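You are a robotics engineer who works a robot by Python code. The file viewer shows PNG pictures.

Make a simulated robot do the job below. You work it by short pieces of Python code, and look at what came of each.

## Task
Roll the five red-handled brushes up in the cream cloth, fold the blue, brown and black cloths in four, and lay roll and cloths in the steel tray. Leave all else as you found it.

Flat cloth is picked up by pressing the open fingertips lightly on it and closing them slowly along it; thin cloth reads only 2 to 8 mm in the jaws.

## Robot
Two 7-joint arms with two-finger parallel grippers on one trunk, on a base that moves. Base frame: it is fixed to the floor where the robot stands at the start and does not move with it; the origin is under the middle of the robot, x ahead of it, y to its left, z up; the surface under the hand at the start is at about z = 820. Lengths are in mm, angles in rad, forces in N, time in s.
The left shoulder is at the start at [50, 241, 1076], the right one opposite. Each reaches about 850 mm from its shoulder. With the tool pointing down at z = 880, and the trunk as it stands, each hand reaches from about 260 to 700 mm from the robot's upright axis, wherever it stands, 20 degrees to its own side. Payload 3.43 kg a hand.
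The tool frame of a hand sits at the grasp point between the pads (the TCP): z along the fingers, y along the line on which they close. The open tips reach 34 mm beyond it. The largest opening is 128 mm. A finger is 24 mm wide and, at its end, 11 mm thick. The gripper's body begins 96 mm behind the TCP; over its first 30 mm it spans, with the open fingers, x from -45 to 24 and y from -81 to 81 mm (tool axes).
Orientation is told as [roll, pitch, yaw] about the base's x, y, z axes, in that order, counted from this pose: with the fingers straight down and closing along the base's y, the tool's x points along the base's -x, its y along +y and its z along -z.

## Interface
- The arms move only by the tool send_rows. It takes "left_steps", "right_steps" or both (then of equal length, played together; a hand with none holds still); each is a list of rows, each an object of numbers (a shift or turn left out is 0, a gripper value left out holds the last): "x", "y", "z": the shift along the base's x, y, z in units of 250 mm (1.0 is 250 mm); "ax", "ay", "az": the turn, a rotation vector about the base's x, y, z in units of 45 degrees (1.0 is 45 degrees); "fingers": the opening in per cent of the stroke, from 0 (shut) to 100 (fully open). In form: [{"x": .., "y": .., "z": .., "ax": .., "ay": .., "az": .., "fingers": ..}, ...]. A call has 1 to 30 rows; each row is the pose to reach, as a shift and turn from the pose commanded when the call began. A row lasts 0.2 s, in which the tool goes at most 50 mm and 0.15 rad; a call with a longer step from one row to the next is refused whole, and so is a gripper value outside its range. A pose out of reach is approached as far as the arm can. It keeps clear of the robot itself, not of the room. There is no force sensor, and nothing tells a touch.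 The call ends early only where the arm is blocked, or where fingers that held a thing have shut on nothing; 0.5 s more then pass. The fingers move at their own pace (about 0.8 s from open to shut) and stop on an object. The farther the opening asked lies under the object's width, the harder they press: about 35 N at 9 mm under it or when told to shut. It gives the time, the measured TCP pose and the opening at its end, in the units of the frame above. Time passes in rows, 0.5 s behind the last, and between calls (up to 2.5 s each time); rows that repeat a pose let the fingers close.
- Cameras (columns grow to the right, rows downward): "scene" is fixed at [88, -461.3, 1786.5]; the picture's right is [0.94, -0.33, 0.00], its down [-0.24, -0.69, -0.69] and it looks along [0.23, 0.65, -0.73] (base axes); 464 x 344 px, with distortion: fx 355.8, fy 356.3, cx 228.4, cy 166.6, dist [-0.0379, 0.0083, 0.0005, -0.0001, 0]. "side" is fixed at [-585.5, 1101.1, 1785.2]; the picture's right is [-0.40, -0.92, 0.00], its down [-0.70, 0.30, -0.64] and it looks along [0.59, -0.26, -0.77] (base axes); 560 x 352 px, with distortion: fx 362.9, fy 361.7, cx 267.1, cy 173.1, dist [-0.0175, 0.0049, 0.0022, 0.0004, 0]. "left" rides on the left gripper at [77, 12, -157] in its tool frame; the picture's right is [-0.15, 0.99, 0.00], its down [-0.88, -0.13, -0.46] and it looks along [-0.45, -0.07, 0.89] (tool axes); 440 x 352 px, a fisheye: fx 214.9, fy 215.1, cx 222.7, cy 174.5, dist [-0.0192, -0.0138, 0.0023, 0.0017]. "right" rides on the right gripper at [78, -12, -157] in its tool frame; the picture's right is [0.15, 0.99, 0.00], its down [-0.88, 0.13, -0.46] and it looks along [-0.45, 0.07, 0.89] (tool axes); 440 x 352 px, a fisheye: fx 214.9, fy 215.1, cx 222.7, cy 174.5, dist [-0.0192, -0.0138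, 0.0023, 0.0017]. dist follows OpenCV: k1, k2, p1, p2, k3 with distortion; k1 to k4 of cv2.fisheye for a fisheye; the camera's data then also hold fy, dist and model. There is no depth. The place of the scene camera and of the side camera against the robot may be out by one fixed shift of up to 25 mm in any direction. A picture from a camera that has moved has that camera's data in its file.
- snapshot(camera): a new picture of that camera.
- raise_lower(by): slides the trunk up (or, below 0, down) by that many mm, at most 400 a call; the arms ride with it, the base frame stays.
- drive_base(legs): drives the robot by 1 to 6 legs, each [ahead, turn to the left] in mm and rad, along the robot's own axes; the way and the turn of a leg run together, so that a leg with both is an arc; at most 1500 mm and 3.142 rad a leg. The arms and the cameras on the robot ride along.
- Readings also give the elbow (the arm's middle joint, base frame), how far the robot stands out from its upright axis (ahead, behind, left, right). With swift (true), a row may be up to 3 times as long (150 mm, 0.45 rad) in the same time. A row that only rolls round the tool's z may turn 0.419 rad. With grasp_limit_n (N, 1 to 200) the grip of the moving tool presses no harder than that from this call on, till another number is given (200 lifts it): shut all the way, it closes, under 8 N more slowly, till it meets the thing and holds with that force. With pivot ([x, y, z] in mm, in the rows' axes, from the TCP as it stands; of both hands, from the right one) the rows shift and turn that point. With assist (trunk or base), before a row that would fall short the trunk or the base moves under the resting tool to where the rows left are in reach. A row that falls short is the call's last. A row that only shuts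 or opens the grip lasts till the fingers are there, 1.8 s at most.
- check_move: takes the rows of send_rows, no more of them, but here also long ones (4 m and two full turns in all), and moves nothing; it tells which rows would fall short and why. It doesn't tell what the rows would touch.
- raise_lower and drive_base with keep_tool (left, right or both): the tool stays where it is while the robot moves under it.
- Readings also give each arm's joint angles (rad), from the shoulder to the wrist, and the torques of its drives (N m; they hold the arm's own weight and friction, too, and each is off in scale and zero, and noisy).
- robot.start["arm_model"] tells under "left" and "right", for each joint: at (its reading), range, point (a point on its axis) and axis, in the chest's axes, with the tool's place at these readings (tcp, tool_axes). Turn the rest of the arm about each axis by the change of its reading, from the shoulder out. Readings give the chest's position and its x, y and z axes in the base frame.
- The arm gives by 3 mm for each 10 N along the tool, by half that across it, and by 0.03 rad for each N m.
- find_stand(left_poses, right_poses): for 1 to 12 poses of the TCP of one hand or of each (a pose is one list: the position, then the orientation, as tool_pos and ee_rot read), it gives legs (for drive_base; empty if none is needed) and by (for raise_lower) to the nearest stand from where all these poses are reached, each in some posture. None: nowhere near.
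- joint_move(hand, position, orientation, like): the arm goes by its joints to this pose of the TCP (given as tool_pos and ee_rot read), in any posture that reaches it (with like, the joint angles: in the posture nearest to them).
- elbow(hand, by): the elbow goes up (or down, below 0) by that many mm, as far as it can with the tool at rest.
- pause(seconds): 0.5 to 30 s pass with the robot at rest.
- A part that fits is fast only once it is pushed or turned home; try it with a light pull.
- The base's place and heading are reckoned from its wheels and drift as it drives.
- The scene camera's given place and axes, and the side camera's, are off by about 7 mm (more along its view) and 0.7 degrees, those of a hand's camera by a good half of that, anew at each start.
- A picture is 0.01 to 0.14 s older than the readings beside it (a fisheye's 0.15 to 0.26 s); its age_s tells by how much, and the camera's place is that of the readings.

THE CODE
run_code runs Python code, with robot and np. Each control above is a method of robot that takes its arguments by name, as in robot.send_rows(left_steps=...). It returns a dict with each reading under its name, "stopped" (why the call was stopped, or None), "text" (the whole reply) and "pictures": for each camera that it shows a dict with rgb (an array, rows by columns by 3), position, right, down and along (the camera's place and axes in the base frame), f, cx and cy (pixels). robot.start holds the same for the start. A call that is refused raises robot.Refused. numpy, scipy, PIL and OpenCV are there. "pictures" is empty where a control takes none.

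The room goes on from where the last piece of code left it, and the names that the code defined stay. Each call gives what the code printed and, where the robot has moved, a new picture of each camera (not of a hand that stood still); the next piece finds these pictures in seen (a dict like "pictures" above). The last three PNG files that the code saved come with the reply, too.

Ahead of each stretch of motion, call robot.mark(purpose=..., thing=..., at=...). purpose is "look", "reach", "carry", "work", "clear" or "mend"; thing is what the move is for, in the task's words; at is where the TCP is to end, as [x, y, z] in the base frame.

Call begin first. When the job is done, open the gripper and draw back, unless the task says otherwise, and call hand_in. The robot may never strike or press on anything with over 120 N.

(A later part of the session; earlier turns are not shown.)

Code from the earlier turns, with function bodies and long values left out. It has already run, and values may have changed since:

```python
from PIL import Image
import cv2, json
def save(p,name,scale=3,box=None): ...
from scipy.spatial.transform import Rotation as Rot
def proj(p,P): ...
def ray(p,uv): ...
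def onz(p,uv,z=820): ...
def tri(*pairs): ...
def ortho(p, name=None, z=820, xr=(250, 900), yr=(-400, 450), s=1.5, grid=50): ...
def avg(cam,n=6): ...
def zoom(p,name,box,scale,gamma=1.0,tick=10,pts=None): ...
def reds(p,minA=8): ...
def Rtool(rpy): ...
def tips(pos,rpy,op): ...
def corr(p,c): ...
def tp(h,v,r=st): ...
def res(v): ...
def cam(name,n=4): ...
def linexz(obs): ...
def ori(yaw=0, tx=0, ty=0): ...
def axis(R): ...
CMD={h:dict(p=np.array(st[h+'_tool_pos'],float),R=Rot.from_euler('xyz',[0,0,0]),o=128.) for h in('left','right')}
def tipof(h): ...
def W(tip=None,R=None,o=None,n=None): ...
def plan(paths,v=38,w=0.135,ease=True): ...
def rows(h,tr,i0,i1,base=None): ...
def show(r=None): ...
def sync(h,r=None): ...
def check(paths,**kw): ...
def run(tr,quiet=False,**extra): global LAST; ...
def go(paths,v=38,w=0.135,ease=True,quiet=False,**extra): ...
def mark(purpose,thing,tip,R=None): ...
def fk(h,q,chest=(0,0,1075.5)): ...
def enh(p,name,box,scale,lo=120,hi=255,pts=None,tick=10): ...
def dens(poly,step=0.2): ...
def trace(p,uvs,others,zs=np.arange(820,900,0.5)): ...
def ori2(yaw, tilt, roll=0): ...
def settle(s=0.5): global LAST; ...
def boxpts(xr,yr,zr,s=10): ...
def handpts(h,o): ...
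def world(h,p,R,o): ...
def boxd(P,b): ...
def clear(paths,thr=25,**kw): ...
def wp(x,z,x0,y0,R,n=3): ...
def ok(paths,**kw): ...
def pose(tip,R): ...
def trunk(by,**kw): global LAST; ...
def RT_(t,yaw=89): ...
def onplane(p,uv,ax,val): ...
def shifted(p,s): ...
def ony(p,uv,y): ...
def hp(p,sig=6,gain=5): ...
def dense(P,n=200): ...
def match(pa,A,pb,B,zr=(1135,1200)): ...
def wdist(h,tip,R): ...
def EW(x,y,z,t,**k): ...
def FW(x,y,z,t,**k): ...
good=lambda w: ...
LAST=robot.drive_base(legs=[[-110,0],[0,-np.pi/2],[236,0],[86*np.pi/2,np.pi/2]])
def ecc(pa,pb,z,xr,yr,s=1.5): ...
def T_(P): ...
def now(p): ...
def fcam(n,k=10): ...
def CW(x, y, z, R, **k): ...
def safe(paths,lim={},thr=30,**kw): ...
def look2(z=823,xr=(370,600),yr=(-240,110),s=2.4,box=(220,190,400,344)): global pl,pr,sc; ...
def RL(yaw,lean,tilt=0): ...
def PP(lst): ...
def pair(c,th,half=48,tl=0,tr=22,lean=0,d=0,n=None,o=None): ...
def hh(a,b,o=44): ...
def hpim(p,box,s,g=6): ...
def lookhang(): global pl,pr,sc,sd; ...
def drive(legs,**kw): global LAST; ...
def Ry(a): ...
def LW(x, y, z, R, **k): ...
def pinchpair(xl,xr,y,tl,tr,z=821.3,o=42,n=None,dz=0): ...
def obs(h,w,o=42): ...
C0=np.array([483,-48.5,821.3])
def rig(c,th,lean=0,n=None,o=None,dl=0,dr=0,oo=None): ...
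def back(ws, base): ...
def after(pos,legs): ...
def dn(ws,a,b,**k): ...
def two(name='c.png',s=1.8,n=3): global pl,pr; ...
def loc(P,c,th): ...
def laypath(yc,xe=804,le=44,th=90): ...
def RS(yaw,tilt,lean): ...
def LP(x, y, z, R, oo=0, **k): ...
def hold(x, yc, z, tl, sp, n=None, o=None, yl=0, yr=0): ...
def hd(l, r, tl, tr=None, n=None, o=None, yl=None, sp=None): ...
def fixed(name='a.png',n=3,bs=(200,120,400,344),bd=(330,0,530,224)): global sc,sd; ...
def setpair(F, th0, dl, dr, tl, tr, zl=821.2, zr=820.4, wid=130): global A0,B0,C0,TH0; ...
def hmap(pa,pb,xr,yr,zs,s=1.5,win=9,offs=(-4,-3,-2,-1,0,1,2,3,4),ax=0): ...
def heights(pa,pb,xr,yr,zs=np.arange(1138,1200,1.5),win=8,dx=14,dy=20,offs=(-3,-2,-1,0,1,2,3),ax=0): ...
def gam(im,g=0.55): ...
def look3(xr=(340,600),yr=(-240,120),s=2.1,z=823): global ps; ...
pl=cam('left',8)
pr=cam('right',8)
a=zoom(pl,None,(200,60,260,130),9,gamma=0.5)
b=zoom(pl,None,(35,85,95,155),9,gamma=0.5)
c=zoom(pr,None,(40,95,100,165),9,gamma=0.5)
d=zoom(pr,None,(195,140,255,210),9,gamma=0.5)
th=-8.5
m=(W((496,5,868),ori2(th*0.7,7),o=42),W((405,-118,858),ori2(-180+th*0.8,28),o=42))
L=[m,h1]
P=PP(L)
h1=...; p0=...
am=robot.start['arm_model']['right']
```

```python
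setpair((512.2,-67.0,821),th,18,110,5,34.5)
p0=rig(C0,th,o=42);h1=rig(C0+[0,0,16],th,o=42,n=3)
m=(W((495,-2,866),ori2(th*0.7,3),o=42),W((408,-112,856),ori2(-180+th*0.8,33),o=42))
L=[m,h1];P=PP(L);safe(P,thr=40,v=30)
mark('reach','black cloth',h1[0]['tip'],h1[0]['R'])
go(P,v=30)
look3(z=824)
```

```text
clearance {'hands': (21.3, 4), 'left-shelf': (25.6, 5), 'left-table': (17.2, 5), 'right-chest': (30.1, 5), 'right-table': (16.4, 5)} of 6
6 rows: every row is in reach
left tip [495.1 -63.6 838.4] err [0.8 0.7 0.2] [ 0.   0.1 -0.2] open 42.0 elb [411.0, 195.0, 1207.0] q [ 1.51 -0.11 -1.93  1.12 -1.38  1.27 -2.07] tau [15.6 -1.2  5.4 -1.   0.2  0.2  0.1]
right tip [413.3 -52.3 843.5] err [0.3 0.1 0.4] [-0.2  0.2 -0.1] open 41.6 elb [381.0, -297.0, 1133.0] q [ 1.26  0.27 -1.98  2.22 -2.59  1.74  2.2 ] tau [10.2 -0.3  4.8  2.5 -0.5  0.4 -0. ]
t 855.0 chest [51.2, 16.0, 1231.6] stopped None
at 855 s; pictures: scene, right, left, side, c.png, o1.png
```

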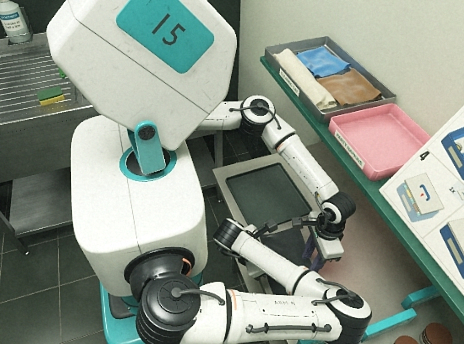

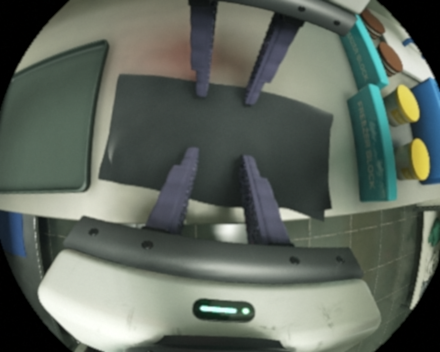

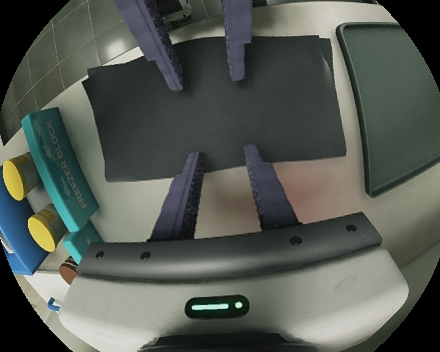

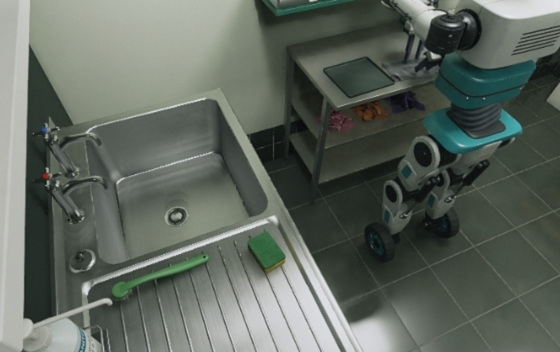

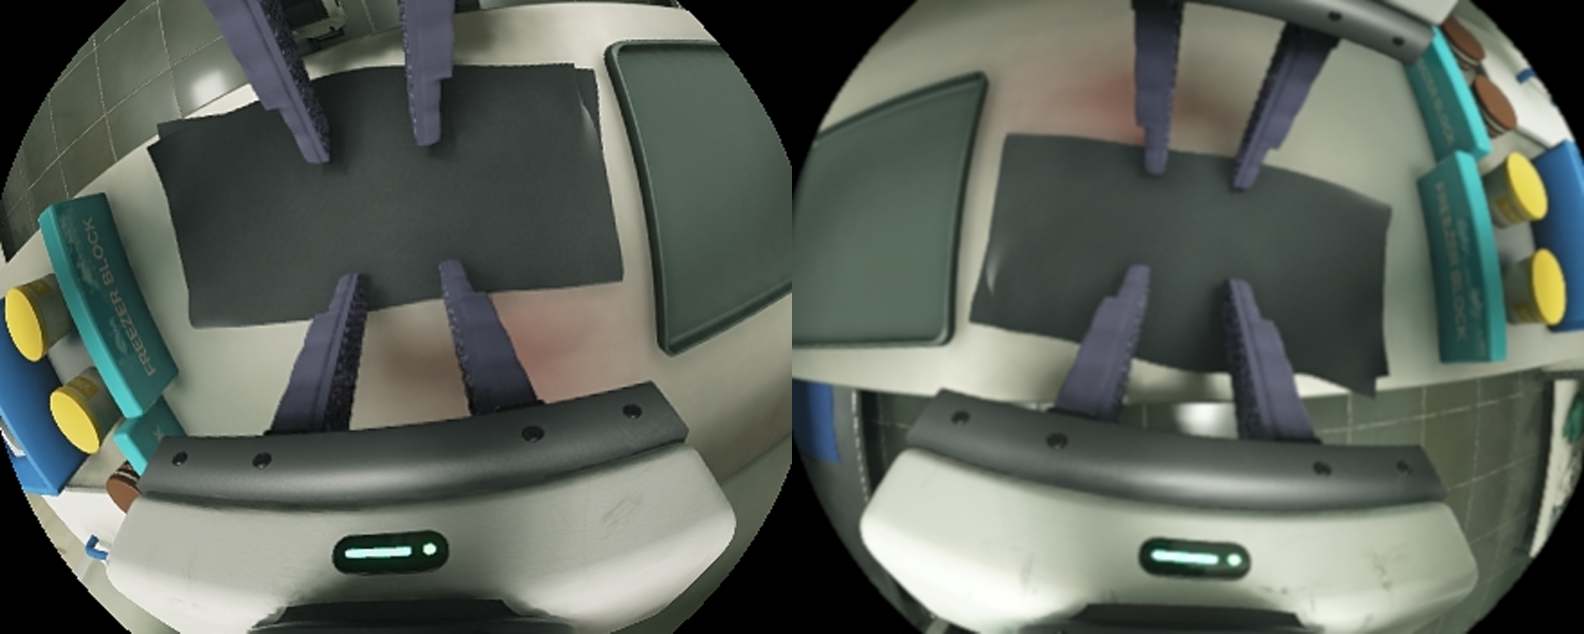

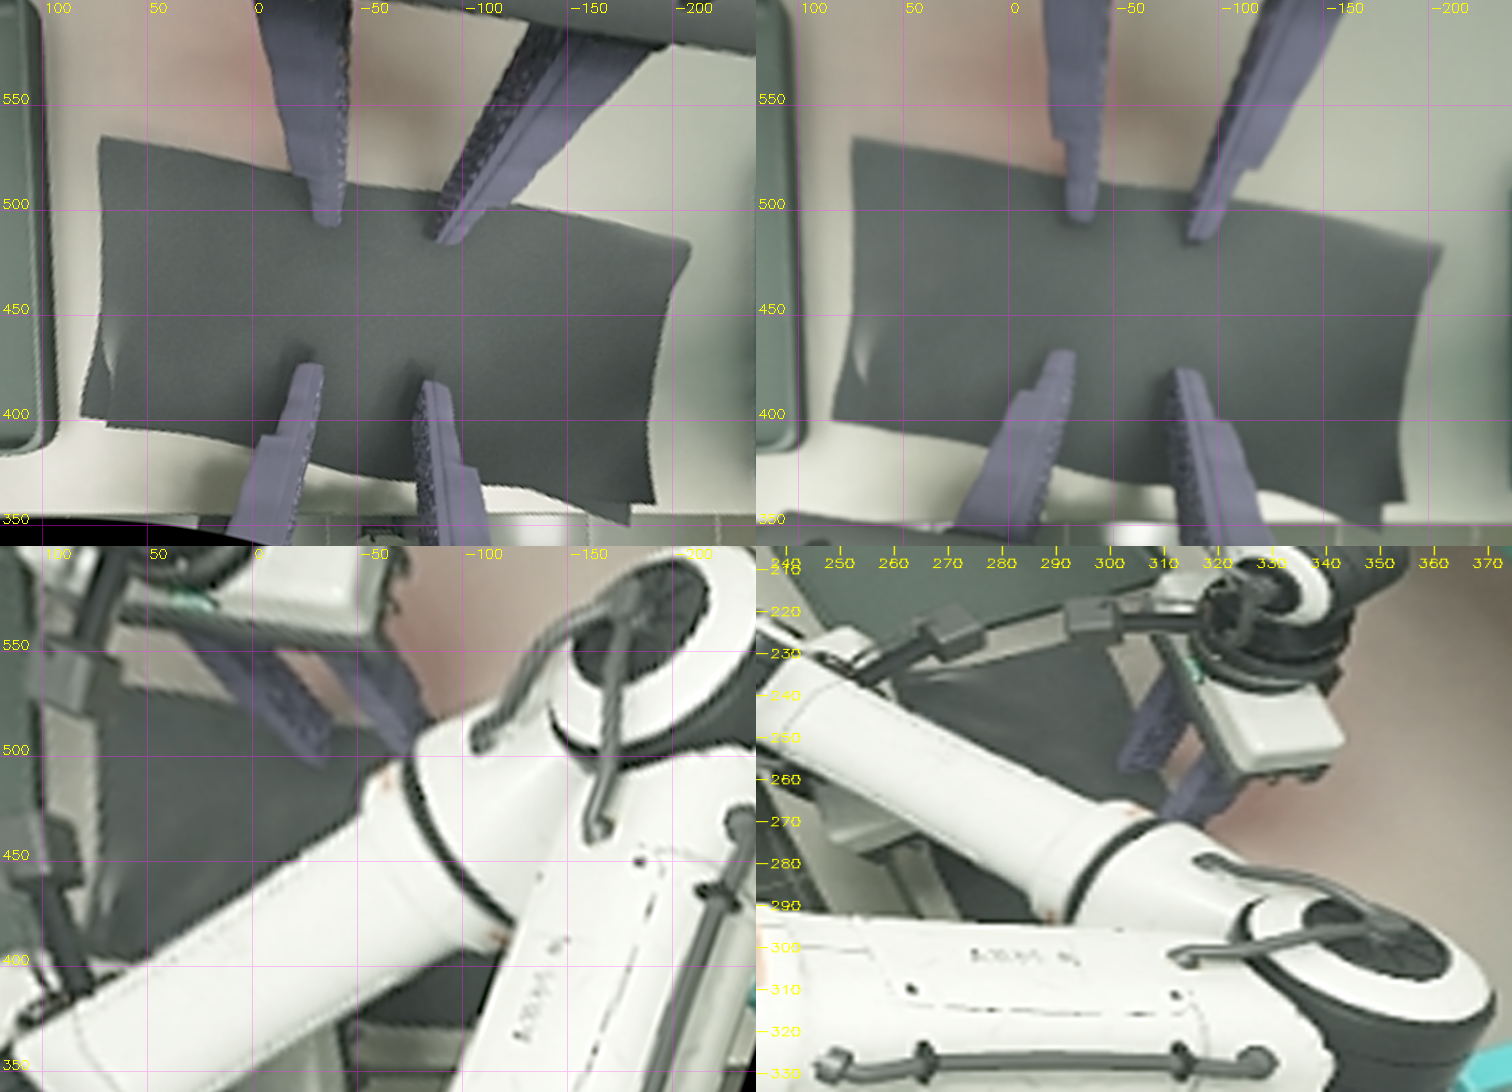

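```python
th=-7.0
setpair((512.0,-65.8,821),th,18,110,5,34.5)
p0=rig(C0,th,o=42,n=4)
L=[p0,dn(p0,0.7,0.2,o=0,n=9)]
P=PP(L);safe(P,thr=30,ease=False)
mark('reach','black cloth',p0[0]['tip'],p0[0]['R'])
go(P,ease=False)
two()
```

```text
clearance {'hands': (28.0, 12), 'left-shelf': (26.7, 0), 'left-table': (0.5, 12), 'right-chest': (29.0, 3), 'right-table': (0.2, 12)} of 13
13 rows: every row is in reach
left tip [494.7 -63.  822.9] err [0.6 0.8 1.4] [-0.2  0.1 -0.1] open 2.0 elb [410.0, 194.0, 1198.0] q [ 1.48 -0.12 -1.95  1.1  -1.4   1.24 -2.05] tau [15.5 -0.1  4.6 -0.6  0.1  0.   0.1]
right tip [413.6 -53.5 829. ] err [0.9 0.2 2. ] [ 0.1 -0.1 -0.3] open 2.9 elb [384.0, -294.0, 1141.0] q [ 1.3   0.25 -2.07  2.2  -2.62  1.67  2.24] tau [ 9.3  0.   3.8  2.2  0.2  0.1 -0. ]
t 870.0 chest [50.7, 16.1, 1232.0] stopped None
at 870 s; pictures: scene, right, left, side, c.png
```

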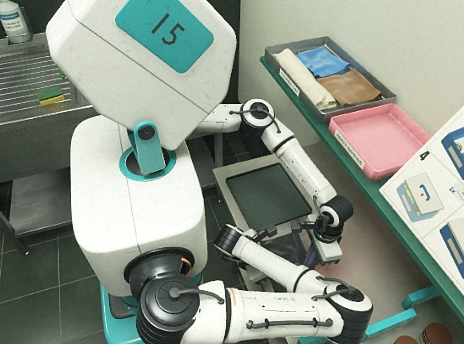

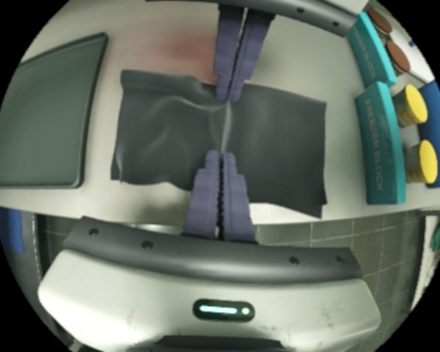

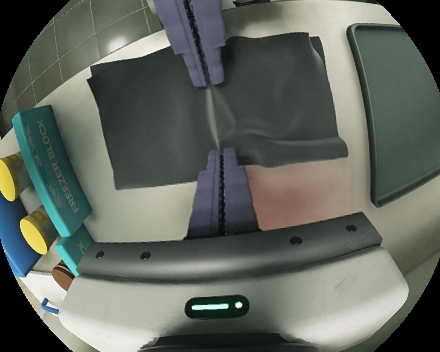

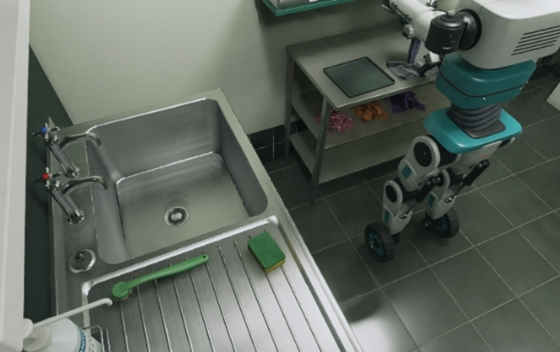

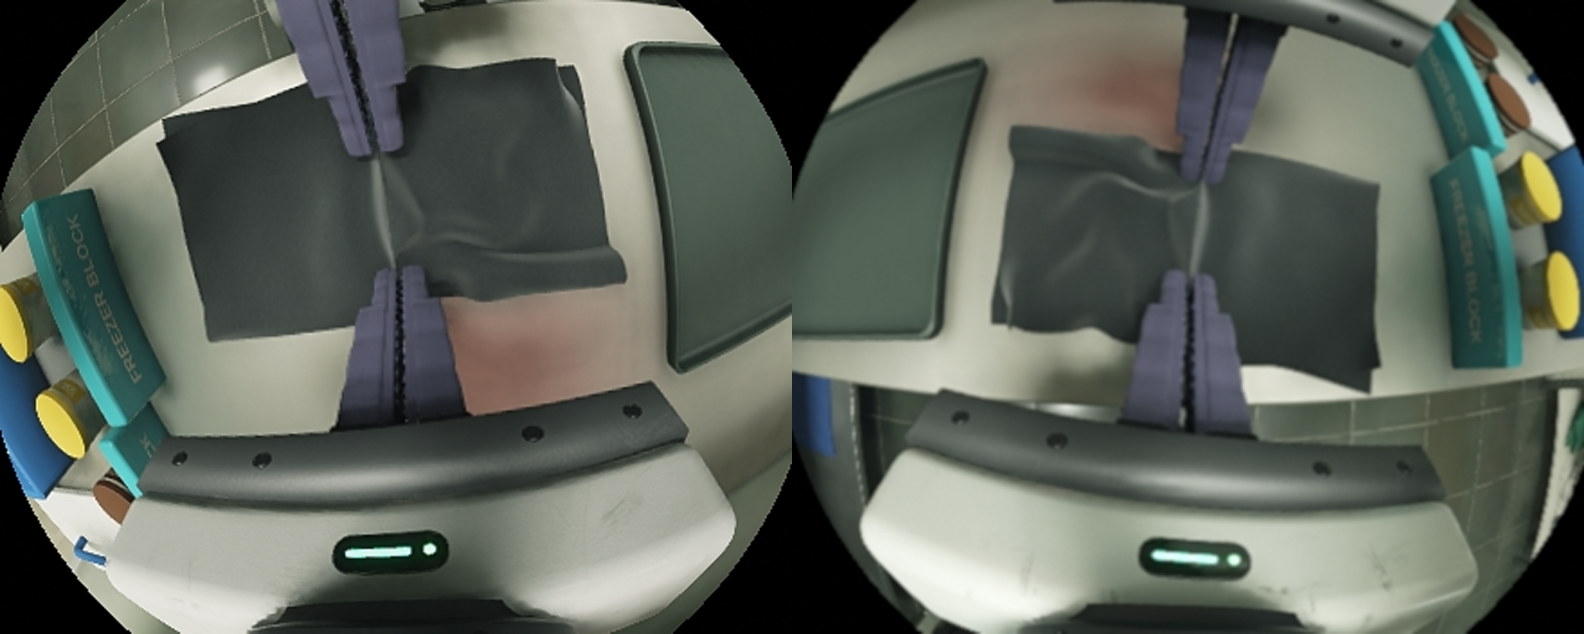

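```python
L=[rig(C0+[0,8,35],th,n=3,o=0),rig(C0+[-4,40,85],th+2,3,o=0)]
P=PP(L);safe(P,thr=30,v=28)
mark('work','black cloth',L[-1][0]['tip'],L[-1][0]['R'])
go(P,v=28)
two();fixed()
```

```text
clearance {'hands': (28.0, 0), 'left-shelf': (24.0, 2), 'left-table': (9.3, 0), 'right-chest': (25.3, 5), 'right-table': (8.9, 0)} of 6
6 rows: every row is in reach
left tip [491.1 -21.3 907.9] err [0.9 0.6 0.6] [ 0.1  0.2 -0.4] open 2.0 elb [417.0, 263.0, 1256.0] q [ 1.67  0.11 -1.88  1.4  -1.31  1.28 -1.98] tau [16.   0.1  6.1 -1.8  0.   0.   0.1]
right tip [408.5 -14.7 912.4] err [-0.1 -0.3  0.2] [ 0.2 -0.1  0. ] open 2.9 elb [405.0, -240.0, 1213.0] q [ 1.53  0.08 -1.92  2.24 -2.26  1.75  2.26] tau [11.   0.2  5.3  1.4 -0.4  0.3 -0. ]
t 871.8 chest [51.2, 15.7, 1232.3] stopped None
at 872 s; pictures: scene, right, left, side, c.png, a.png
```

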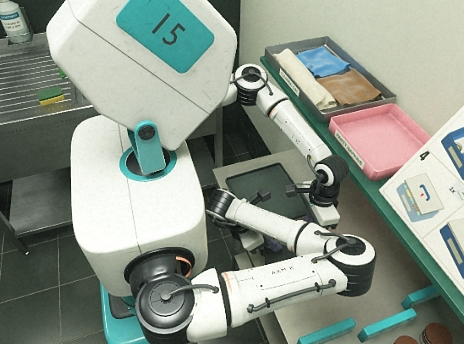

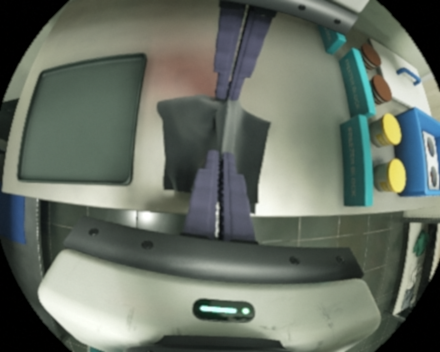

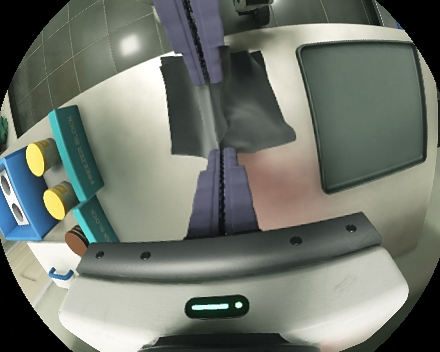

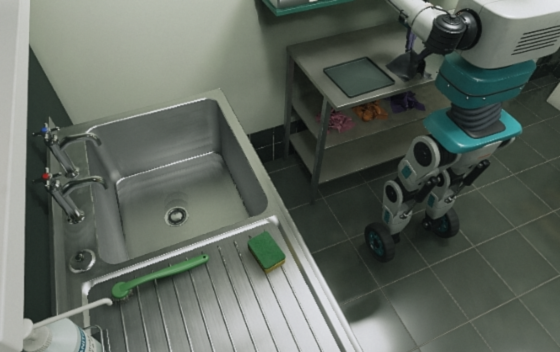

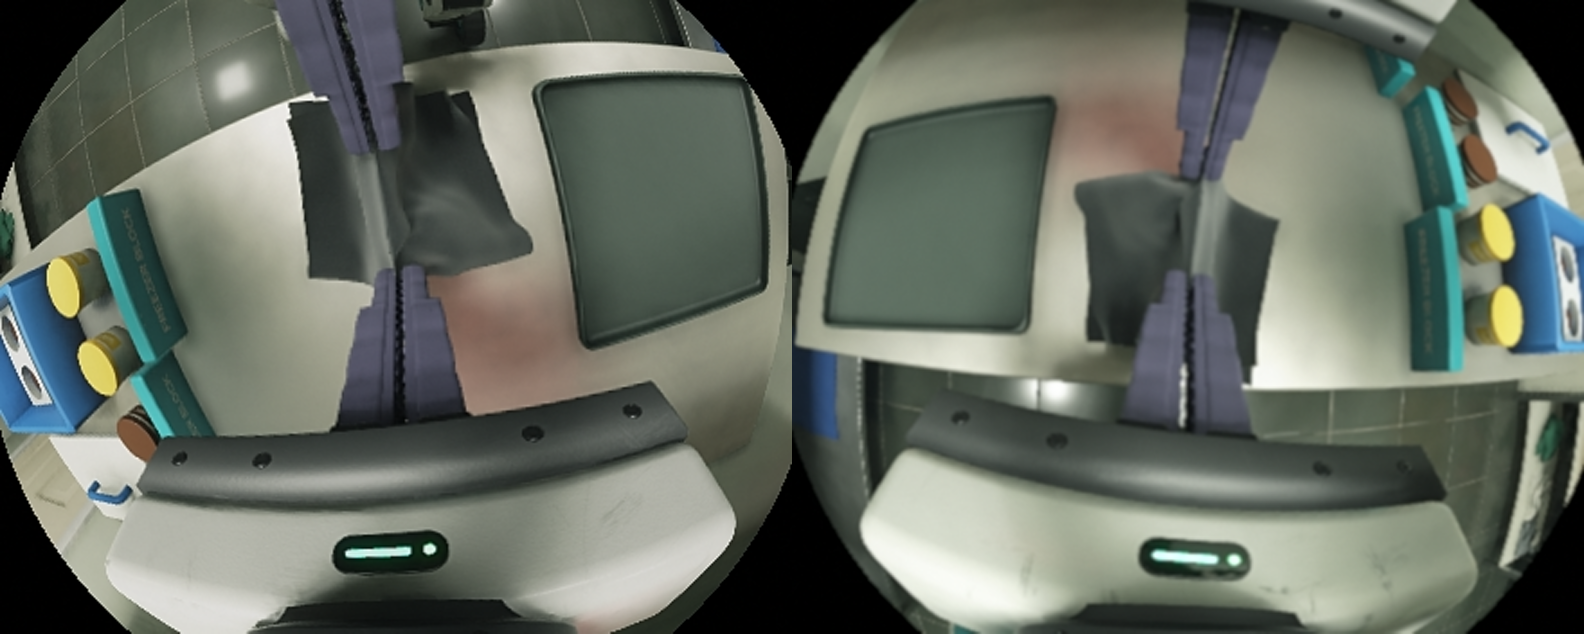

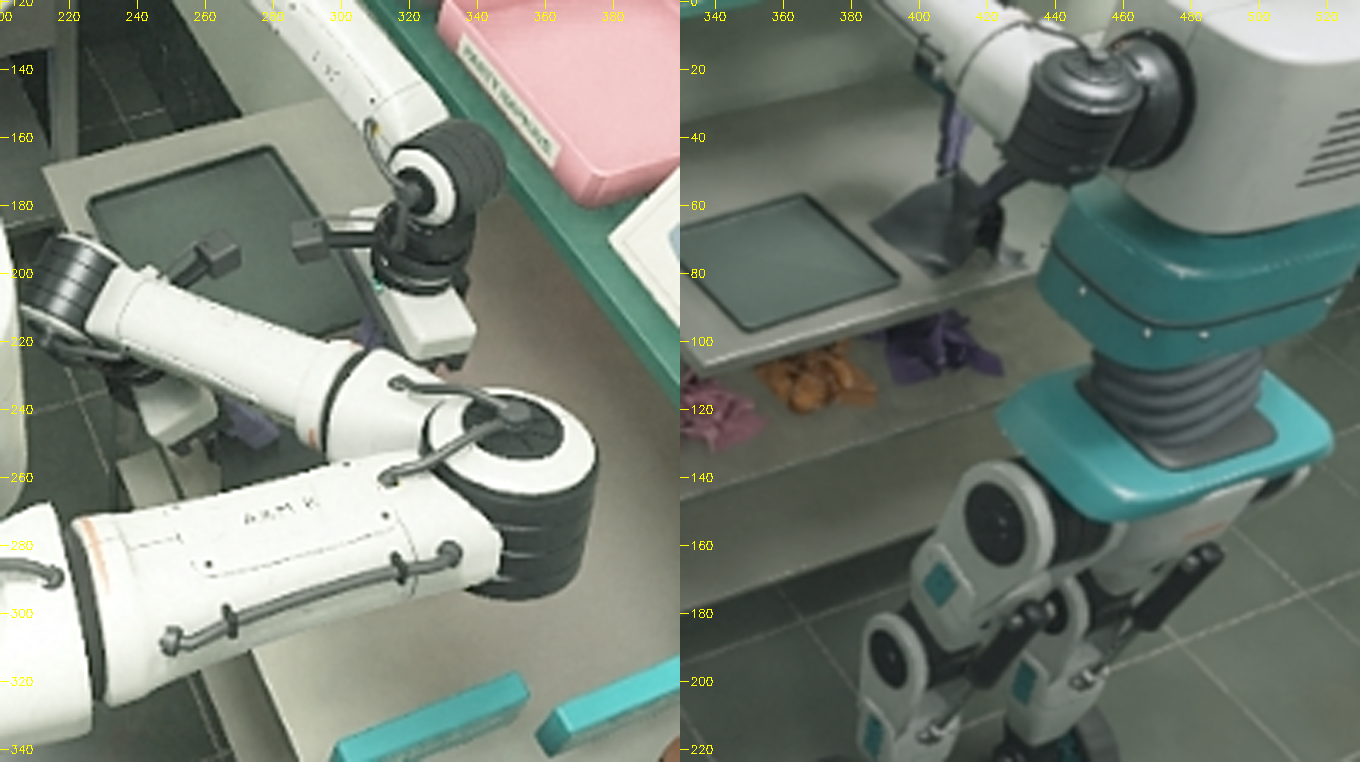

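```python
pd_=fcam('side')
a=zoom(pd_,None,(375,35,445,95),10,gamma=0.6)
b=zoom(pl,None,(150,35,310,172),4.38,gamma=0.5)
Image.fromarray(np.hstack([a,cv2.resize(b,(700,600))])).save('z1.png')
```

```text
at 872 s; pictures: z1.png
```

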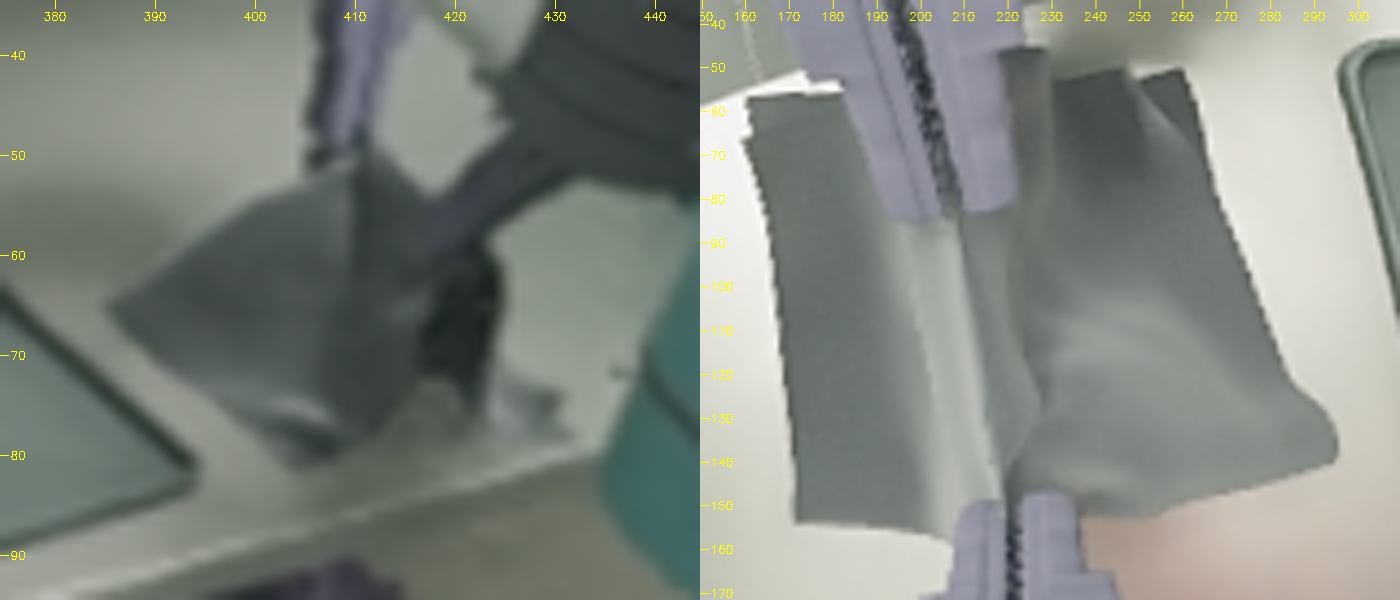

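```python
def rb(x,y,z,t,ln,d=6,**k): return rig((x,y,z),t,ln,dl=d,dr=-d,o=k.pop('o',0),**k)
L=[rb(441,14,955,3,7,1),rb(440,50,1020,36,15,3),rb(462,100,1105,58,22,5),rb(498,130,1230,74,31,6),rb(558,148,1335,80,46,6),rb(618,160,1345,82,58,6)]
P=PP(L);clear(P,thr=45,v=34);r=check(P,v=34)
for l in L: print([wdist(h,w['tip'],w['R']) for h,w in zip(('left','right'),l)],hh(*l,o=3))
```

```text
clearance {'hands': (24.7, 5), 'left-shelf': (26.9, 5), 'left-pink': (40.2, 4), 'right-chest': (21.8, 3)} of 25
25 rows: every row is in reach
[456.0, 308.0] 28.0
[377.0, 278.0] 27.5
[342.0, 322.0] 27.2
[365.0, 391.0] 27.1
[402.0, 449.0] 27.1
[395.0, 458.0] 27.1
at 872 s; pictures: scene, side
```

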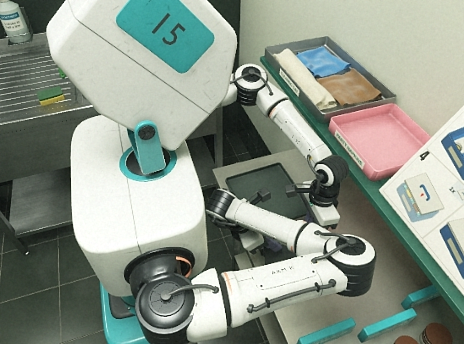

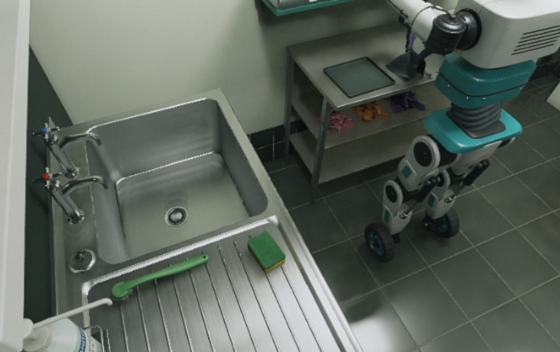

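```python
L[0]=rb(444,14,955,3,7,2)
P=PP(L);safe(P,thr=45,v=34)
mark('carry','black cloth',L[-1][0]['tip'],L[-1][0]['R'])
go(P,v=34)
two();fixed(bs=(230,20,430,244),bd=(280,0,480,224))
```

```text
clearance {'hands': (24.3, 5), 'left-shelf': (21.5, 3), 'left-pink': (35.5, 3), 'left-card': (43.1, 2), 'right-chest': (26.9, 5)} of 25
25 rows: every row is in reach
left tip [ 624.8  207.2 1345.8] err [1.  0.5 0.3] [ 0.2 -0.1  0.1] open 2.2 elb [244.0, 505.0, 1357.0] q [ 2.35  1.01 -1.66  1.86 -1.57  1.12 -0.82] tau [11.3 -3.7  5.7 -3.4 -0.7 -0.5  0.1]
right tip [ 608.4  126.9 1348.6] err [0.3 0.9 0.4] [ 0.1 -0.1  0.1] open 2.8 elb [349.0, -263.0, 1406.0] q [ 2.16  0.16 -1.45  1.58 -1.93  1.22 -0.14] tau [12.7  3.8  5.8 -3.9 -0.7 -0.1 -0.1]
t 877.3 chest [51.1, 16.1, 1231.7] stopped None
at 879 s; pictures: scene, right, left, side, c.png, a.png
```

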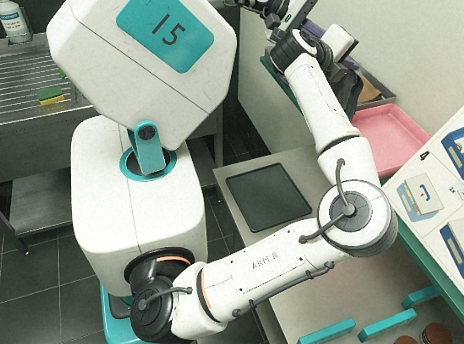

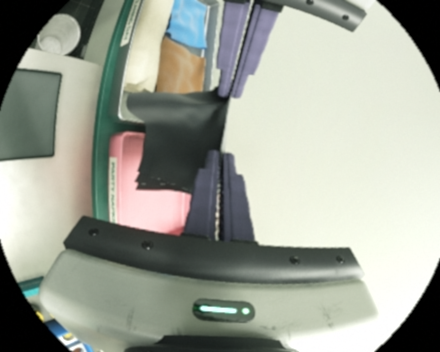

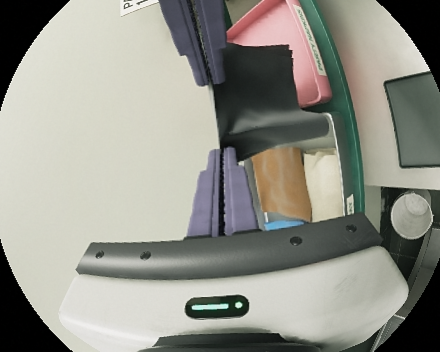

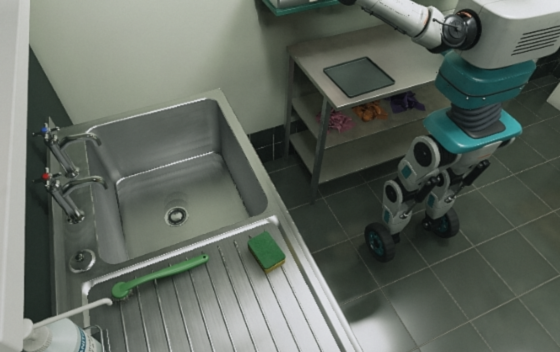

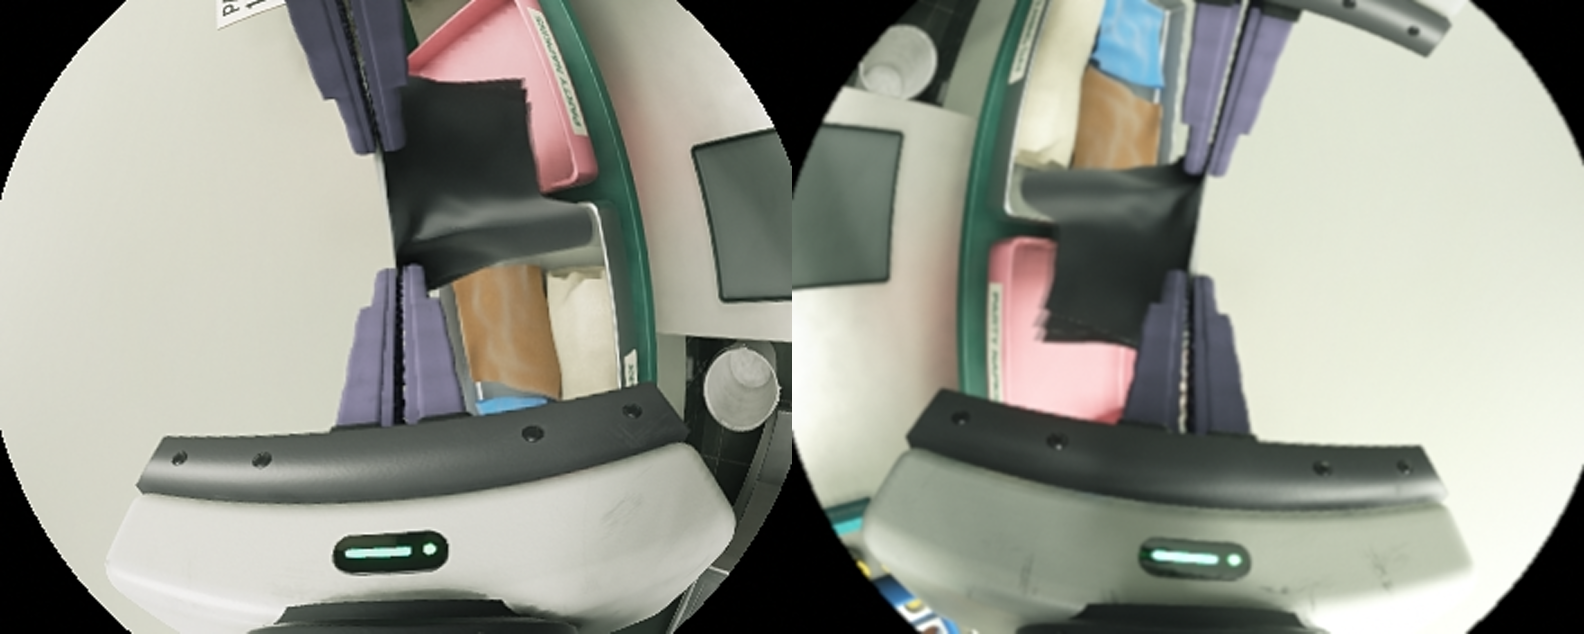

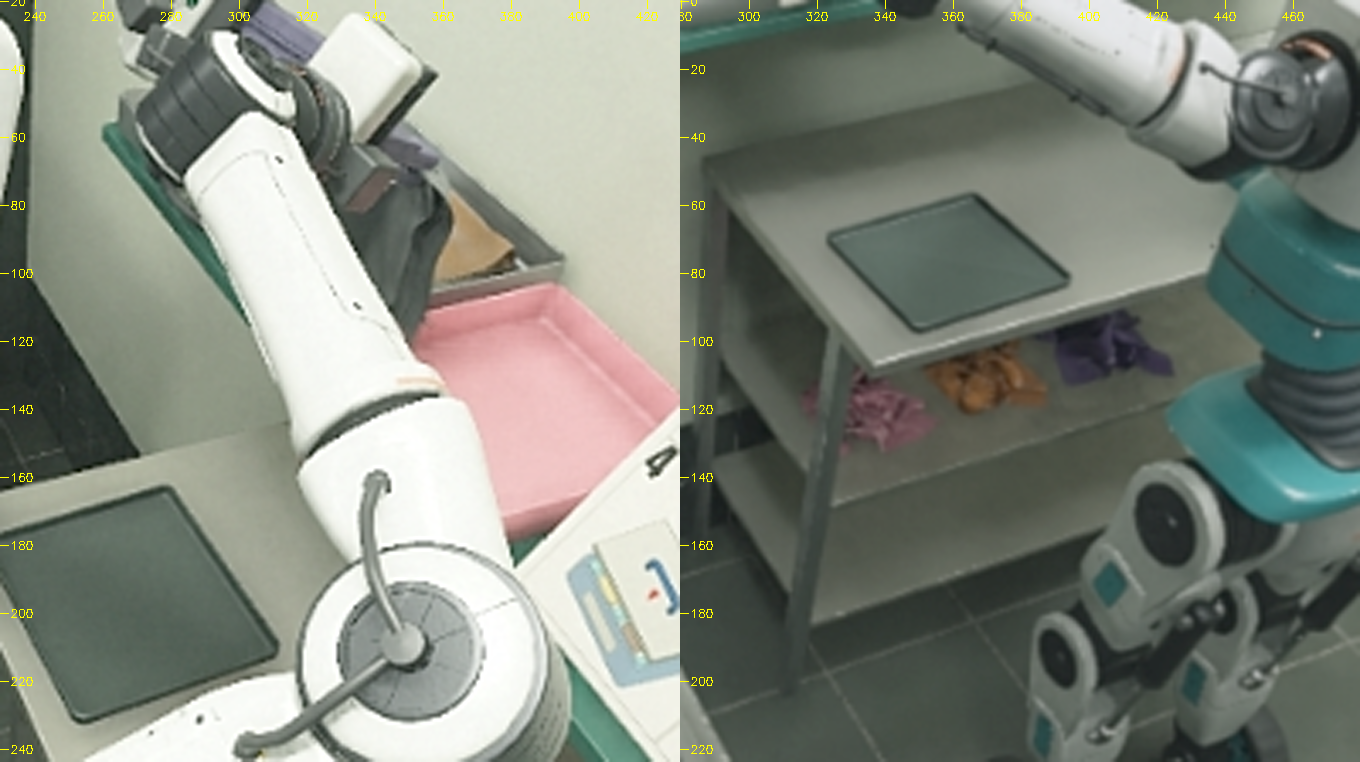

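```python
b1=after(LAST['robot x, y, heading'],[[86,0.21]]);b0=np.array(LAST['robot x, y, heading'])
Rz=Rot.from_euler('z',b1[2]-b0[2]);t_=Rz.apply(CMD['left']['p']-[b0[0],b0[1],0])+[b1[0],b1[1],0]
robot.mark(purpose='carry',thing='black cloth',at=[float(v) for v in t_])
drive([[86,0.21]]);show()
two();fixed(bs=(230,20,430,244),bd=(280,0,480,224))
```

```text
None [135.5, 17.6, 0.181] [137.1, 22.4, 1231.7]
left tip [ 659.3  326.1 1345.7] err [0. 0. 0.] [0. 0. 0.] open 2.2 elb [226.0, 540.0, 1358.0] q [ 2.34  1.01 -1.66  1.86 -1.57  1.12 -0.82] tau [11.  -3.5  5.7 -3.6 -0.8 -0.6  0.1]
right tip [ 660.   244.4 1348. ] err [0. 0. 0.] [0. 0. 0.] open 2.8 elb [487.0, -190.0, 1406.0] q [ 2.16  0.16 -1.45  1.58 -1.93  1.22 -0.14] tau [13.   3.3  5.7 -3.5 -0.8 -0.  -0. ]
t 881.1 chest [137.1, 22.4, 1231.7] stopped None
at 883 s; pictures: scene, right, left, side, c.png, a.png
```

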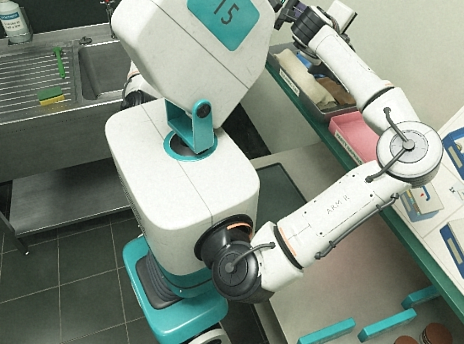

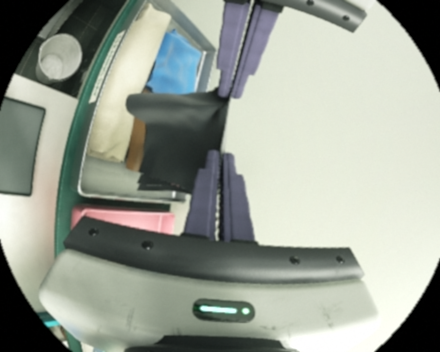

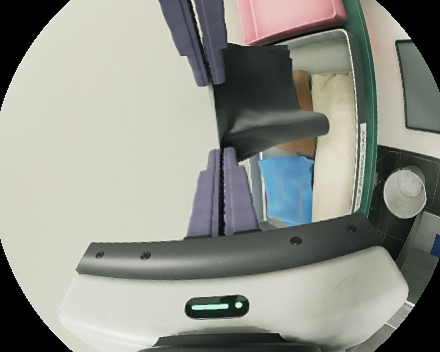

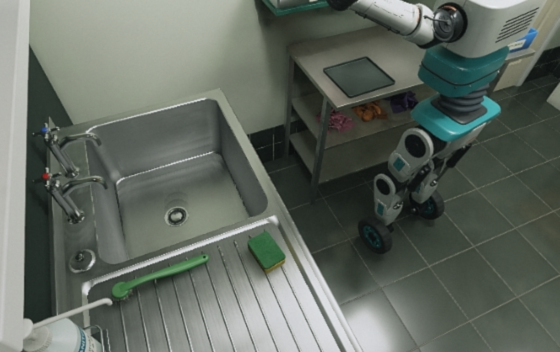

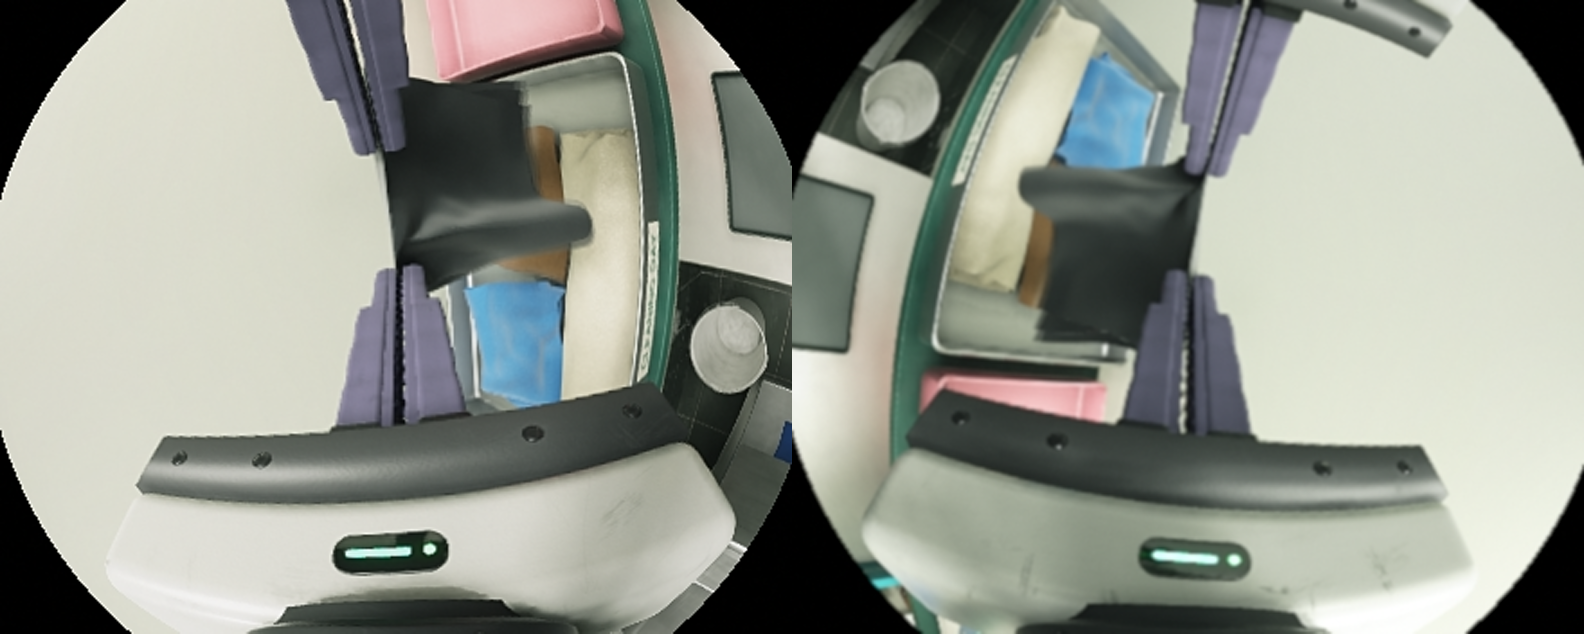

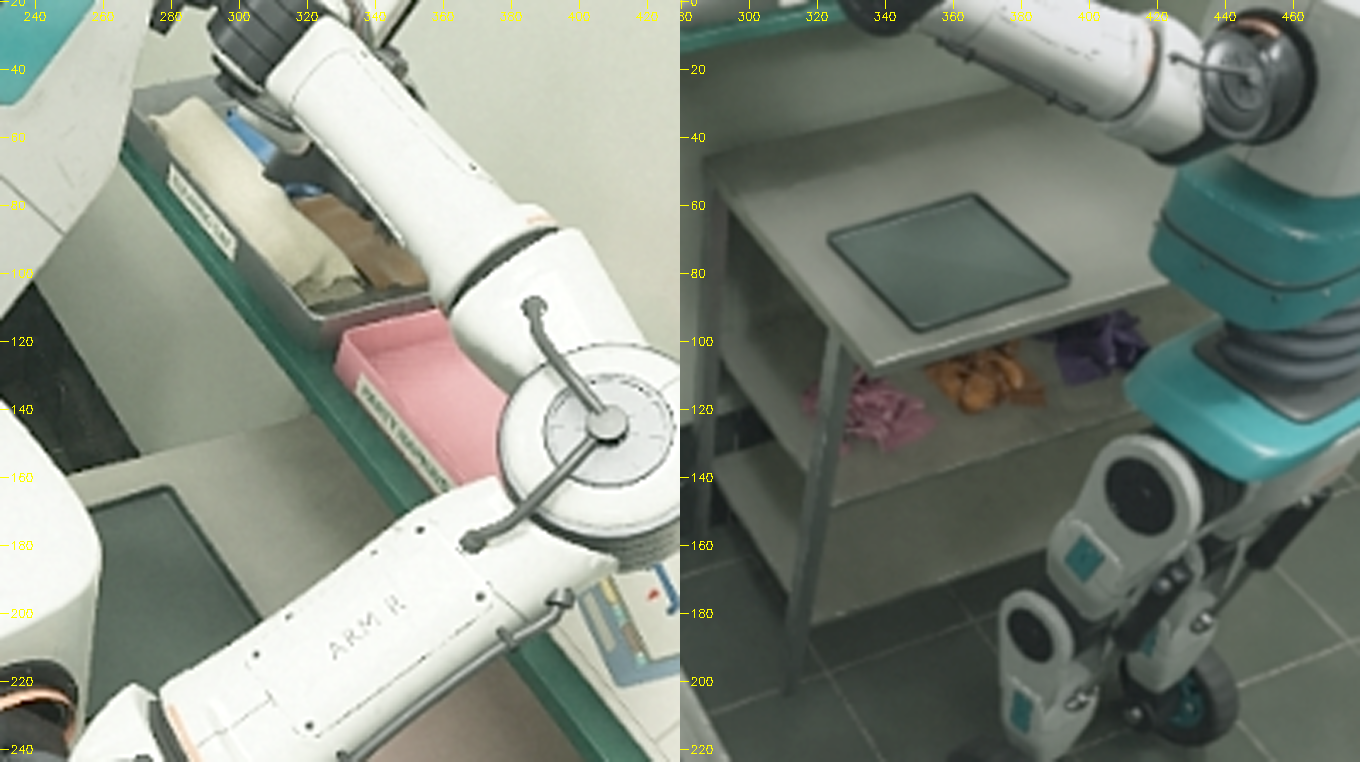

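```python
pl=cam('left',8);pr=cam('right',8)
zoom(pl,'z1.png',(205,20,365,190),6,gamma=0.55,tick=10)
zoom(pr,'z2.png',(70,60,240,210),6,gamma=0.55,tick=10)
print(pl['position'],pr['position'])
a=ortho(pl,None,z=1160,xr=(580,860),yr=(150,570),s=1.8);b=ortho(pr,None,z=1160,xr=(580,860),yr=(150,570),s=1.8)
Image.fromarray(np.hstack([a,b])).save('o1.png')
```

```text
[ 484.62699793  271.58863572 1442.74238692] [ 480.08269166  213.9280741  1449.56721539]
at 883 s; pictures: z1.png, z2.png, o1.png
```

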